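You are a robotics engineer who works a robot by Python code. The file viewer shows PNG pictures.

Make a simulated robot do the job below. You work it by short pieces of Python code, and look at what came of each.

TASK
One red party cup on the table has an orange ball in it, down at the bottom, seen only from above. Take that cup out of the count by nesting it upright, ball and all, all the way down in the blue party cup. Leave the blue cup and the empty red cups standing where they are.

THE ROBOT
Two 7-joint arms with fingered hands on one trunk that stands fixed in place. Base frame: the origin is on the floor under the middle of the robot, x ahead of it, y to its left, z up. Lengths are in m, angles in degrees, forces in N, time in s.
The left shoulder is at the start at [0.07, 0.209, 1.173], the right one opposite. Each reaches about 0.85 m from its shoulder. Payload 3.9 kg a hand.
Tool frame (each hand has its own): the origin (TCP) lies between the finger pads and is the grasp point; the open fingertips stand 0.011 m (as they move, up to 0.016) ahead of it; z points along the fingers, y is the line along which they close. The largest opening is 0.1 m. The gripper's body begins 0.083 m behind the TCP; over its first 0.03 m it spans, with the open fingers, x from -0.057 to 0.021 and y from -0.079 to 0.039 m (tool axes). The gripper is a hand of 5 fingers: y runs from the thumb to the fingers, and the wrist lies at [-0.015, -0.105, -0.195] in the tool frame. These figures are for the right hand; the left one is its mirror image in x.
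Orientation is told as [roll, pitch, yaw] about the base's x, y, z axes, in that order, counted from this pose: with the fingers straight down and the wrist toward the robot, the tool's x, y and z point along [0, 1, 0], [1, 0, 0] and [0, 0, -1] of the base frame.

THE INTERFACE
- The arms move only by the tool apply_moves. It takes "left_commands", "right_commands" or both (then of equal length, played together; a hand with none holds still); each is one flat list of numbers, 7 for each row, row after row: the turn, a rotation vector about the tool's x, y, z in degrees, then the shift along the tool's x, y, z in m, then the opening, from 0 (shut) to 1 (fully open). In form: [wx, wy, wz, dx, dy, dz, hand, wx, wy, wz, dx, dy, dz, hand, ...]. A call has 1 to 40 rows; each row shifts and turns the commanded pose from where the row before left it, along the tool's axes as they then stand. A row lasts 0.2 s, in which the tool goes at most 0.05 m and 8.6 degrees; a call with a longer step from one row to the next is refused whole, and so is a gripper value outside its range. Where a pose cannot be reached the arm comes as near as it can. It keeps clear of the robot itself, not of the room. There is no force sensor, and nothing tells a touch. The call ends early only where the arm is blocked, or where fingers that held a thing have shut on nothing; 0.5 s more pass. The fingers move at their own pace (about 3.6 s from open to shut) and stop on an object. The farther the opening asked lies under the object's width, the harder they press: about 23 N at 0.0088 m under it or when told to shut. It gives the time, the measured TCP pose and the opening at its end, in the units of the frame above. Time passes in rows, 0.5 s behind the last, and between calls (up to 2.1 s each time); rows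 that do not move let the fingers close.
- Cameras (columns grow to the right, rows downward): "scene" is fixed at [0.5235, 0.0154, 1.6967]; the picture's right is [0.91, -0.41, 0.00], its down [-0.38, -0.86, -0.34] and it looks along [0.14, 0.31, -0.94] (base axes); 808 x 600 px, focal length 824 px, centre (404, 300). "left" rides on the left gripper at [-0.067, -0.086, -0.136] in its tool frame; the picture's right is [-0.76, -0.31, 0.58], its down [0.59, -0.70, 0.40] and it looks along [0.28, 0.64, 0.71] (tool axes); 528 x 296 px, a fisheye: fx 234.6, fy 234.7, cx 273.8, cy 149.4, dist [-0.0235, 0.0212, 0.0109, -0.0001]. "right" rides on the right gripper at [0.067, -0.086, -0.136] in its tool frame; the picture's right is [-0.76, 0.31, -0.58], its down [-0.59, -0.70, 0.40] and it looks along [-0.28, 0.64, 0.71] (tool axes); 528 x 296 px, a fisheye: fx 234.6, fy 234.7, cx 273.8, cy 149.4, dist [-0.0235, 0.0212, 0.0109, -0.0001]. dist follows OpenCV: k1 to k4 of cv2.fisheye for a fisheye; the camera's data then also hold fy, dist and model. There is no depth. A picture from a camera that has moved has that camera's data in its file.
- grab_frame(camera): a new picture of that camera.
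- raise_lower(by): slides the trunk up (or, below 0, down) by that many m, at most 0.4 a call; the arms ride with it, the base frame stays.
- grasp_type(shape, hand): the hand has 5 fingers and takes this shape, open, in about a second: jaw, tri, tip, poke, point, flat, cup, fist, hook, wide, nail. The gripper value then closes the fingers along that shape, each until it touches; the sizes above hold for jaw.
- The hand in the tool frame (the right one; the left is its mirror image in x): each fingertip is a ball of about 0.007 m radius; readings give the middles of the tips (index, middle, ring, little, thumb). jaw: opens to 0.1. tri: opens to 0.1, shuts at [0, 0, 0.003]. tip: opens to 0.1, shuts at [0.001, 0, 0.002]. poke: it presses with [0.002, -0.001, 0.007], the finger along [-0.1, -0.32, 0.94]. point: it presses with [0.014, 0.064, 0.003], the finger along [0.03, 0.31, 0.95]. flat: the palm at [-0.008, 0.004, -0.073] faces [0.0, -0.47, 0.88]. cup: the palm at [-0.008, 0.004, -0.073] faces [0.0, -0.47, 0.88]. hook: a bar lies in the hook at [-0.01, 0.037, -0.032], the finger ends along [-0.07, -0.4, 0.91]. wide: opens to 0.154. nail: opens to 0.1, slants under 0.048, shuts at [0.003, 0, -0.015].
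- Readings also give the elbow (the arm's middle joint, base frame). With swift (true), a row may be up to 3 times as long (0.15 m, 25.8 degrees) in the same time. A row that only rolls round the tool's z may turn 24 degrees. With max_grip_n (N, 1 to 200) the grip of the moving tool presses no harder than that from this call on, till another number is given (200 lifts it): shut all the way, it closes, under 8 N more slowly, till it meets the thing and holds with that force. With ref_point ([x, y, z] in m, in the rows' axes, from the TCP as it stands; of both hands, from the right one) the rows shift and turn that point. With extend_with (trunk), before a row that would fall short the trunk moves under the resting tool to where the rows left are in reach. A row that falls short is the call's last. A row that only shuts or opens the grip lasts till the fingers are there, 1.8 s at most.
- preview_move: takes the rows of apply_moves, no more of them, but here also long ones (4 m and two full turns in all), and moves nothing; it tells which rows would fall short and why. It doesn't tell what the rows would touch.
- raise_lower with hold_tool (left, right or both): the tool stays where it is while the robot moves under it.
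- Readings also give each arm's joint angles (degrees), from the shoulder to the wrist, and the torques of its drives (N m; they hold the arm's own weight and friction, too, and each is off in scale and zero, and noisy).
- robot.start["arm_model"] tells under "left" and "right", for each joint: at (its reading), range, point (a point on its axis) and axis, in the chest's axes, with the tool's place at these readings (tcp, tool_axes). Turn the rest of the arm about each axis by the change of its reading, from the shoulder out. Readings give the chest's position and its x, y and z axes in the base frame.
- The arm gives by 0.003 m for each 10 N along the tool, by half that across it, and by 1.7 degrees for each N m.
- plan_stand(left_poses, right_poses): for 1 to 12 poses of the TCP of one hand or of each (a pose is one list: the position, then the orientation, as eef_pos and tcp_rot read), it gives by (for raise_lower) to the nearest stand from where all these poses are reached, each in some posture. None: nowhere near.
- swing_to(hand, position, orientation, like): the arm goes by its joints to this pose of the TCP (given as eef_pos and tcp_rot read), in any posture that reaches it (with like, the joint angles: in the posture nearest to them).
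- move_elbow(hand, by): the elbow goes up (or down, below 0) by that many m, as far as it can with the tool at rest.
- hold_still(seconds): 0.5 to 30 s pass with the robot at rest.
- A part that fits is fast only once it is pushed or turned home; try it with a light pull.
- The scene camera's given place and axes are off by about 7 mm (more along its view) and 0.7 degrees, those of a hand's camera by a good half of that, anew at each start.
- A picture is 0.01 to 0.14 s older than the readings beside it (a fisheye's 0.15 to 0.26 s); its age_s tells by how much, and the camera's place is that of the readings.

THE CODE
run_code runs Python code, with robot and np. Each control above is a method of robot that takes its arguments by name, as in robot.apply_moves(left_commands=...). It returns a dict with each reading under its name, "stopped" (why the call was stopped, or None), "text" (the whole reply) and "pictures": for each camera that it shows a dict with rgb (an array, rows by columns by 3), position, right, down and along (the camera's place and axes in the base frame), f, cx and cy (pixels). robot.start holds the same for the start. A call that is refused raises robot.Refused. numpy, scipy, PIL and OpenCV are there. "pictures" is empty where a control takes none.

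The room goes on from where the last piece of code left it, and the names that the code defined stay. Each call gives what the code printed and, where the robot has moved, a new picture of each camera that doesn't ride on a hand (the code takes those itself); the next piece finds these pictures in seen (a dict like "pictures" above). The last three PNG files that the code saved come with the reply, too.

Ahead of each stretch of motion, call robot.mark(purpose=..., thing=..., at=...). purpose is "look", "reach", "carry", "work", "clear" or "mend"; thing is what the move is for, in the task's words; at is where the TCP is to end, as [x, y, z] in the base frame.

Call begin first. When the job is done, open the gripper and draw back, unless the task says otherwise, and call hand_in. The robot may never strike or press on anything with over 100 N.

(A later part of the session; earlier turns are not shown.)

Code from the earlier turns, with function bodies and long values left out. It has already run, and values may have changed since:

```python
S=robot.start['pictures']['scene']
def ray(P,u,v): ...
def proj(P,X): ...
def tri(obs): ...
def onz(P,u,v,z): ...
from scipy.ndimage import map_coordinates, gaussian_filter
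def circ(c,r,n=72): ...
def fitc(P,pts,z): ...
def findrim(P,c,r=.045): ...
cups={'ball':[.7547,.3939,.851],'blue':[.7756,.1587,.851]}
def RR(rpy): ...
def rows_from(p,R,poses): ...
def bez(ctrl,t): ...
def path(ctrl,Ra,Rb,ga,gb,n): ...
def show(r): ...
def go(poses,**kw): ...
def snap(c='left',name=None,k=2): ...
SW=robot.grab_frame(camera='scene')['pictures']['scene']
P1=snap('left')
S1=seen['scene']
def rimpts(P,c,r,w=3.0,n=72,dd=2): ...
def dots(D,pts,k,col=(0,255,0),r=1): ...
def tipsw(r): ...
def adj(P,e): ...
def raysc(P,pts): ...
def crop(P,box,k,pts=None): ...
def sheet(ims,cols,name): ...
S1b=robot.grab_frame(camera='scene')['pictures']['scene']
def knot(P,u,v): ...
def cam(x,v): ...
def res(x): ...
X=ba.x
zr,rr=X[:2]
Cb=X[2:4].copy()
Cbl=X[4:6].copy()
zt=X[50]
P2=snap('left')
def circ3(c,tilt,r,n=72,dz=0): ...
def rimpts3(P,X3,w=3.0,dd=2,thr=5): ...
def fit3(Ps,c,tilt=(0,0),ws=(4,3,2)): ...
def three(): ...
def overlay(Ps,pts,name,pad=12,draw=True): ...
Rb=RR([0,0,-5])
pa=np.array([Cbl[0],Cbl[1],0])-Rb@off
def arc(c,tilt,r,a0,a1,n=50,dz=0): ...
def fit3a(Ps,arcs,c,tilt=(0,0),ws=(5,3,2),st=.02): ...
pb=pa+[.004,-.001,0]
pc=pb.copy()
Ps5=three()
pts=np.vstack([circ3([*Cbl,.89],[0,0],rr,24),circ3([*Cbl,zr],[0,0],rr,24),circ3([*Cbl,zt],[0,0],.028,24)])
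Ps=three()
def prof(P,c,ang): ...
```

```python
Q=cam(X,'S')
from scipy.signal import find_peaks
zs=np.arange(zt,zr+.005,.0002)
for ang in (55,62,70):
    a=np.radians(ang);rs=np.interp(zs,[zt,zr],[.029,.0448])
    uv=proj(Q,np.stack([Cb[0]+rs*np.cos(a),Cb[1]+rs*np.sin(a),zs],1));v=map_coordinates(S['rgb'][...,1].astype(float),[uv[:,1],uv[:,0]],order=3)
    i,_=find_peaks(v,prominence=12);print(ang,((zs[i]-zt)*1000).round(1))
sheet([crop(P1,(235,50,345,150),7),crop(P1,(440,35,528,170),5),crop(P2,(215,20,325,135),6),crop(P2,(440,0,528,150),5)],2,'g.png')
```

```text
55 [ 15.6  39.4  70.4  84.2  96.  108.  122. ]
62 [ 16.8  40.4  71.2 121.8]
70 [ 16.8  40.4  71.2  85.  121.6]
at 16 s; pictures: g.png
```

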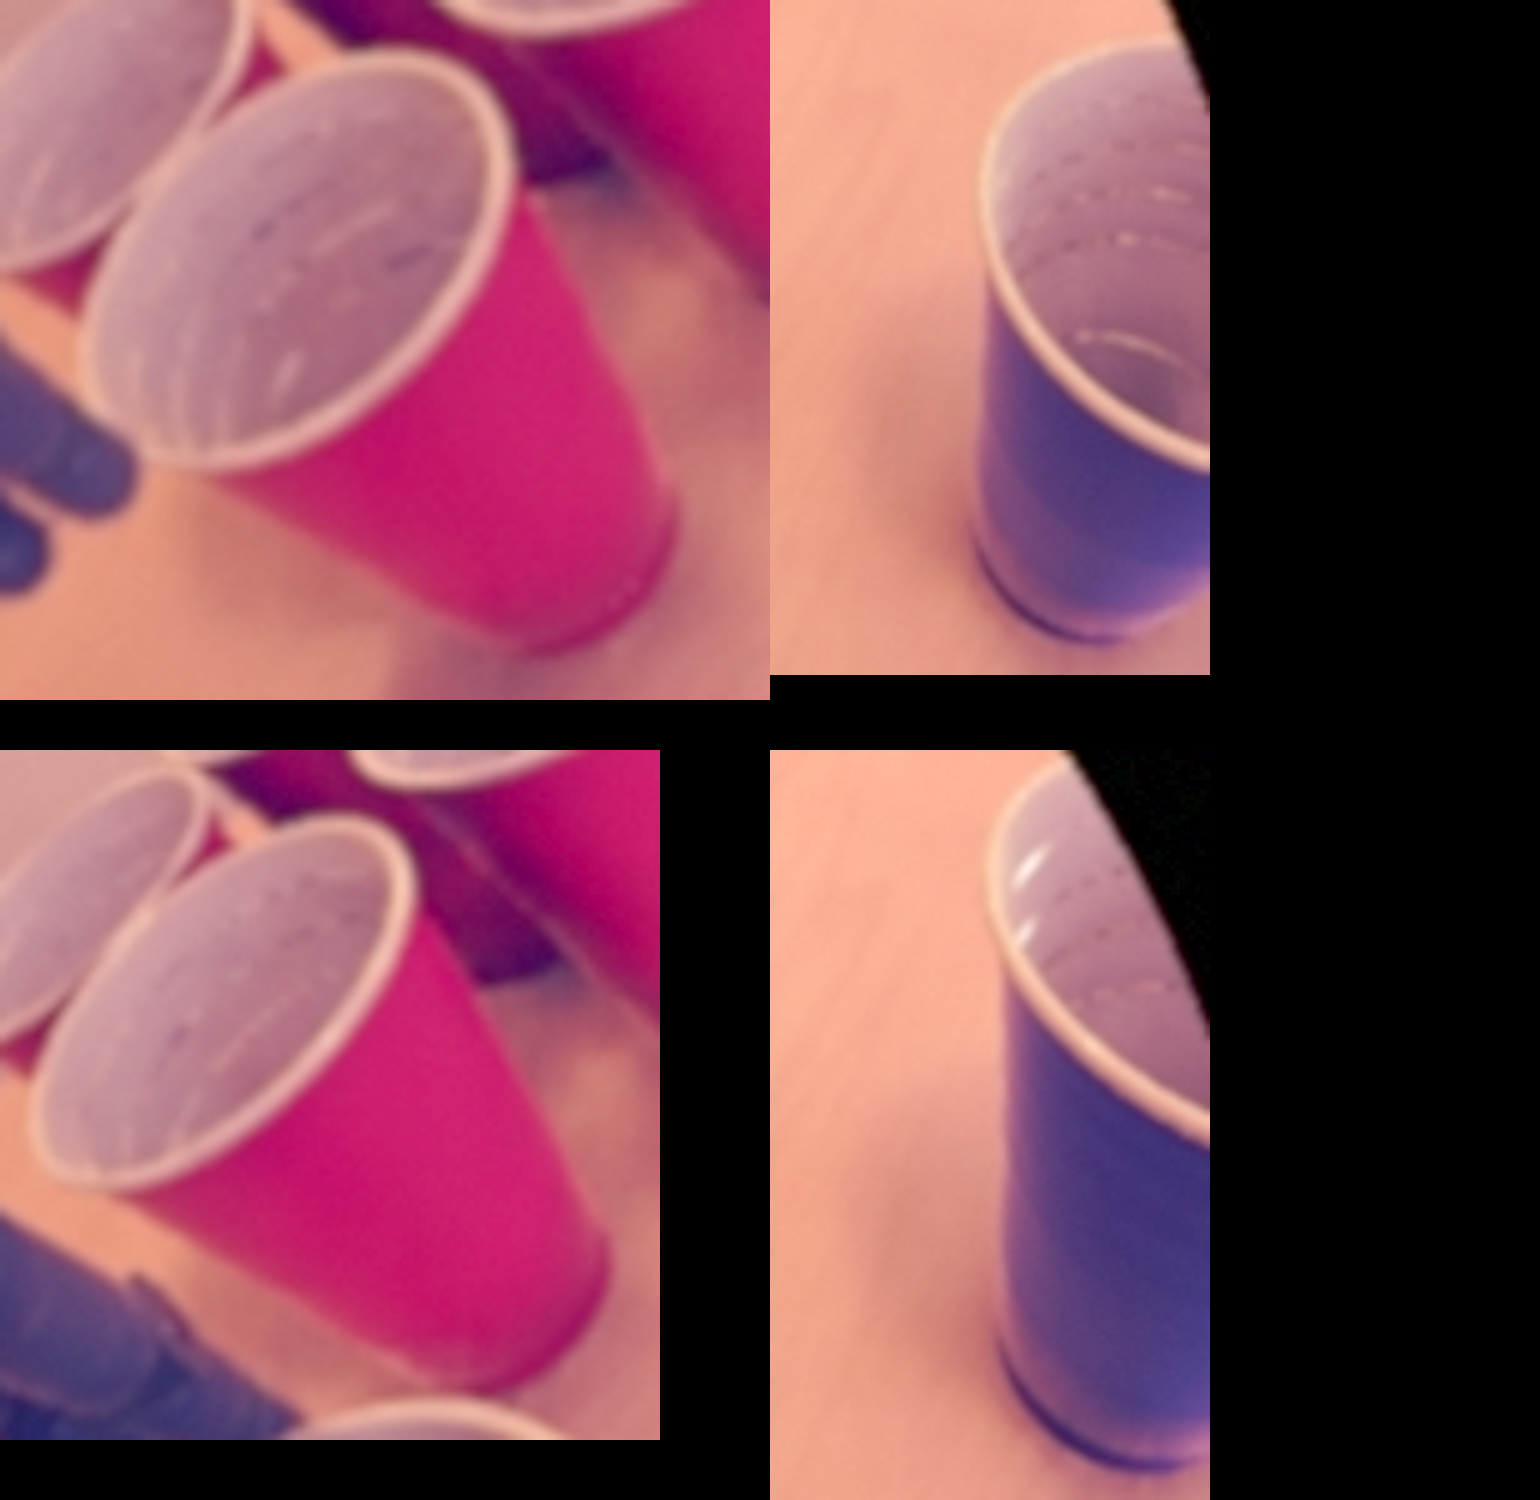

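```python
avg=np.mean([p['rgb'].astype(float) for p in (S,SW,S1,S1b)],0)
Qa=dict(Q);Qa['rgb']=avg.astype(np.uint8)
crop(Qa,(516,345,590,419),16).save('h.png')
g=avg.mean(2);rid=gaussian_filter(g,.4)-gaussian_filter(g,1.5)
zs=np.arange(-.006,.05,.0005);rs=np.arange(.02,.038,.0001);a=np.radians(np.arange(-65,115,3.))
M=np.zeros((len(zs),len(rs)))
for i,z in enumerate(zs):
    for j,r_ in enumerate(rs):
        uv=proj(Q,np.stack([Cbl[0]+r_*np.cos(a),Cbl[1]+r_*np.sin(a),0*a+zt+z],1));M[i,j]=np.mean(np.sqrt(abs(map_coordinates(rid,[uv[:,1],uv[:,0]],order=1))))
from scipy.ndimage import maximum_filter
for i,j in zip(*np.where((M==maximum_filter(M,(15,15))))): print(round(zs[i]*1000,1),round(rs[j]*1000,1),M[i,j].round(2))
```

```text
-6.0 32.0 2.42
-5.5 29.7 2.42
-4.5 27.3 2.85
-3.0 37.0 2.75
1.0 35.7 2.79
1.5 25.8 2.88
5.0 34.2 2.79
9.5 24.7 3.06
11.0 29.2 2.85
11.5 32.0 3.13
12.0 22.1 2.64
15.5 30.8 3.07
27.5 26.9 3.02
29.5 37.8 2.63
36.5 23.7 3.1
38.0 34.8 2.98
42.0 33.8 2.99
45.0 21.1 2.98
48.5 37.9 1.12
at 16 s; pictures: h.png
```

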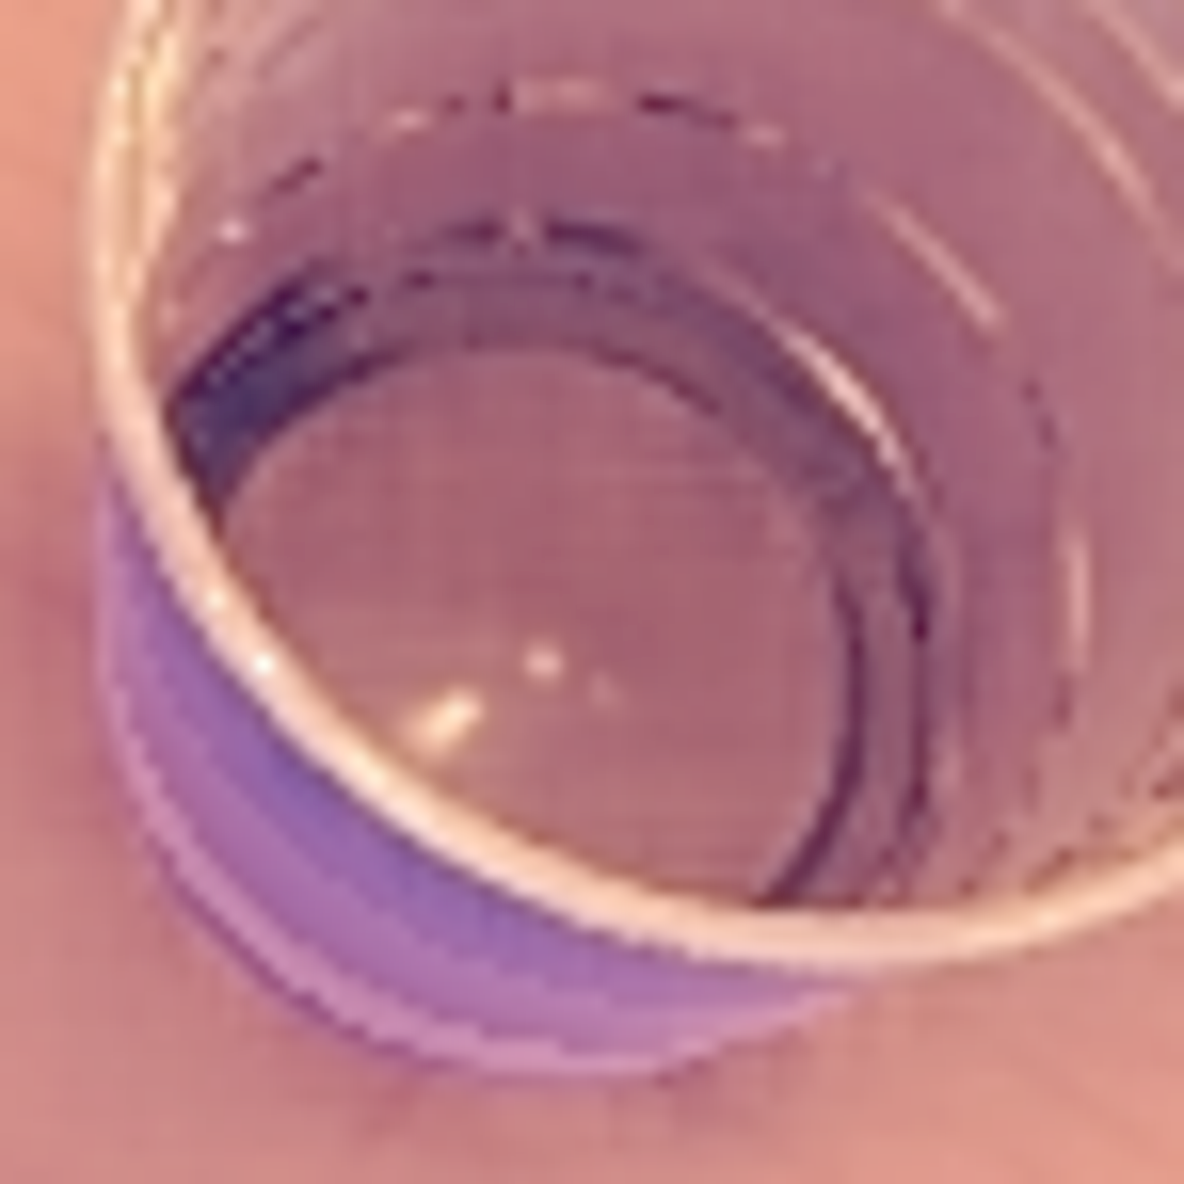

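```python
pe=np.array([.71,.25,1.0])
robot.mark(purpose='clear',thing='red party cup nested in the blue party cup',at=pe.tolist())
r7=go(path([pc,pc+[0,0,.07],pc+[0,0,.12],pe],Rb,RR([0,0,3]),.78,.78,10))
Ps=three()
x7=fit3a(Ps[:1]+Ps[2:],[[(-180,180)],[(130,280)]],[*Cbl,.867])
for j,angs in [(0,(-180,-165,-150,-130,-110)),(2,(150,165,-180,-160,-140,-120,-100))]:
    print(j,[[float(z) for z in prof(Ps[j],Cbl,a)] for a in angs])
Sn=robot.grab_frame(camera='scene')['pictures']['scene']
for cn in ['r0','r1','r2','r3']: print(cn,findrim(Sn,cups[cn])[1].round(4),findrim(S,cups[cn])[1].round(4))
sheet([crop(S,(510,305,625,425),5),crop(Ps[0],(510,305,625,425),5),crop(Ps[2],(160,95,225,165),9),crop(Ps[1],(300,90,420,220),5)],2,'z.png')
```

```text
stopped None
t 19.0
left_eef_pos [0.7101, 0.2503, 0.9986]
left_tcp_rot [-0.3, -0.1, 3.0]
left_opening 0.1193
left_fingertips [[-0.0062, 0.0648, -0.0065], [0.0103, 0.0662, -0.0021], [0.0287, 0.0682, -0.0058], [0.0431, 0.0614, -0.027], [-0.0001, -0.0684, -0.003]]
left_joint angles [126.3, -15.7, -29.7, 73.5, -127.3, 37.1, 130.7]
left_joint torques [18.89, 0.35, -4.47, -7.15, 0.1, -0.26, 0.01]
left_elbow [0.3125, 0.1439, 1.3153]
chest position [-0.0003, 0.0001, 1.1706]
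n [117, 46] c [0.7765 0.1605 0.8659] tilt [ 0.1 -0.2] res 0.16
0 [[0.8576, 0.873], [0.8596, 0.8718], [0.8578, 0.8696, 0.883], [0.857, 0.8692], [0.8418, 0.8532, 0.8684, 0.8942]]
2 [[], [0.8698], [0.858, 0.8706, 0.89], [0.8574, 0.8708], [0.8582, 0.8692], [0.854, 0.8688], [0.8666]]
r0 [0.9226 0.4077 0.0464] [0.9226 0.4076 0.0464]
r1 [0.9787 0.3154 0.0465] [0.9787 0.3154 0.0465]
r2 [1.0099 0.4525 0.0464] [1.0099 0.4525 0.0464]
r3 [1.0643 0.3711 0.0465] [1.0643 0.3711 0.0465]
at 19 s; pictures: scene, z.png
```

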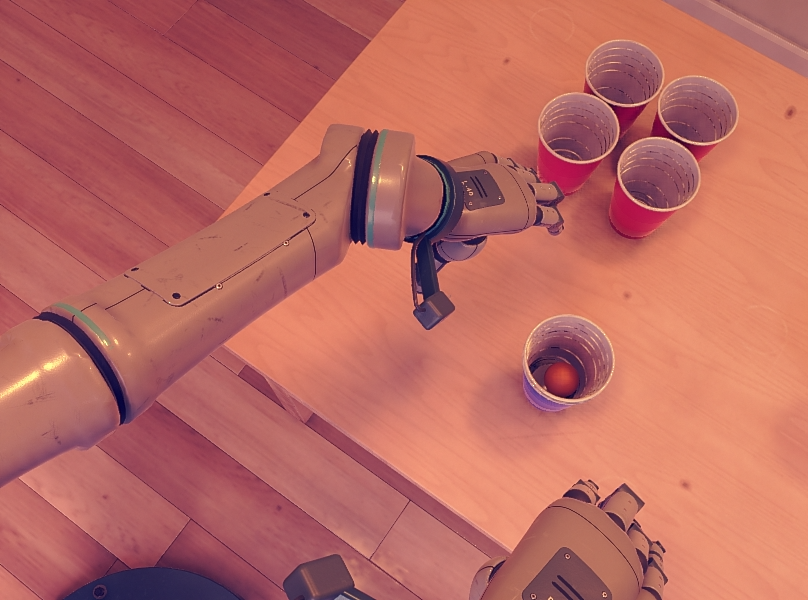

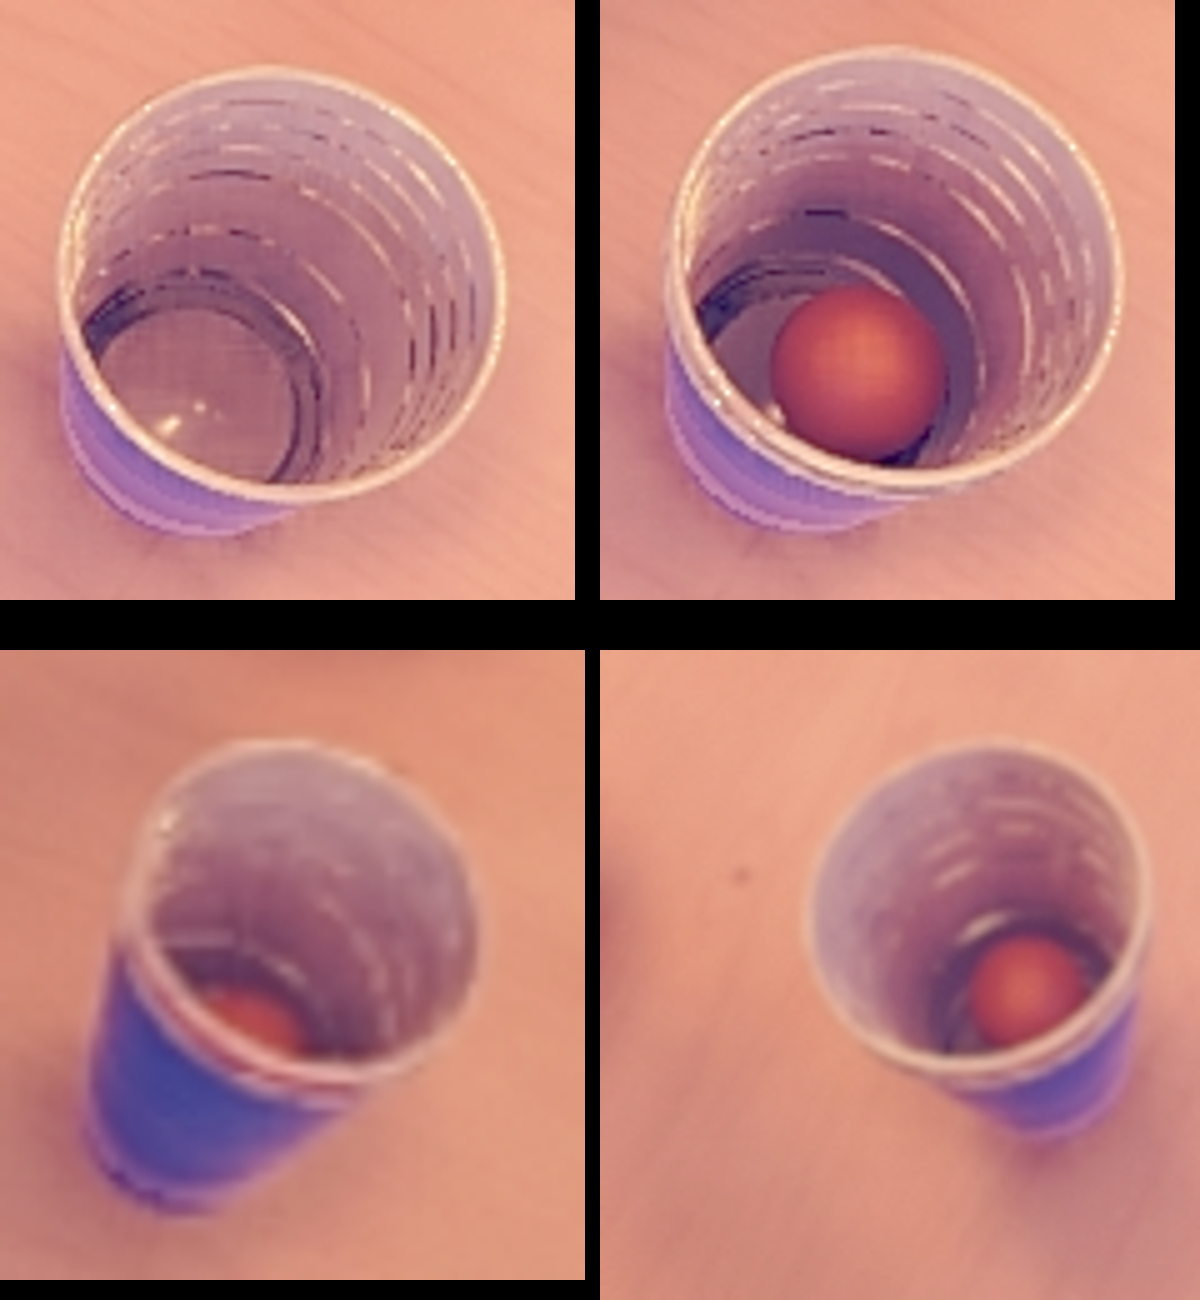

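Request:
hand_in()

```text
Handed in.
```

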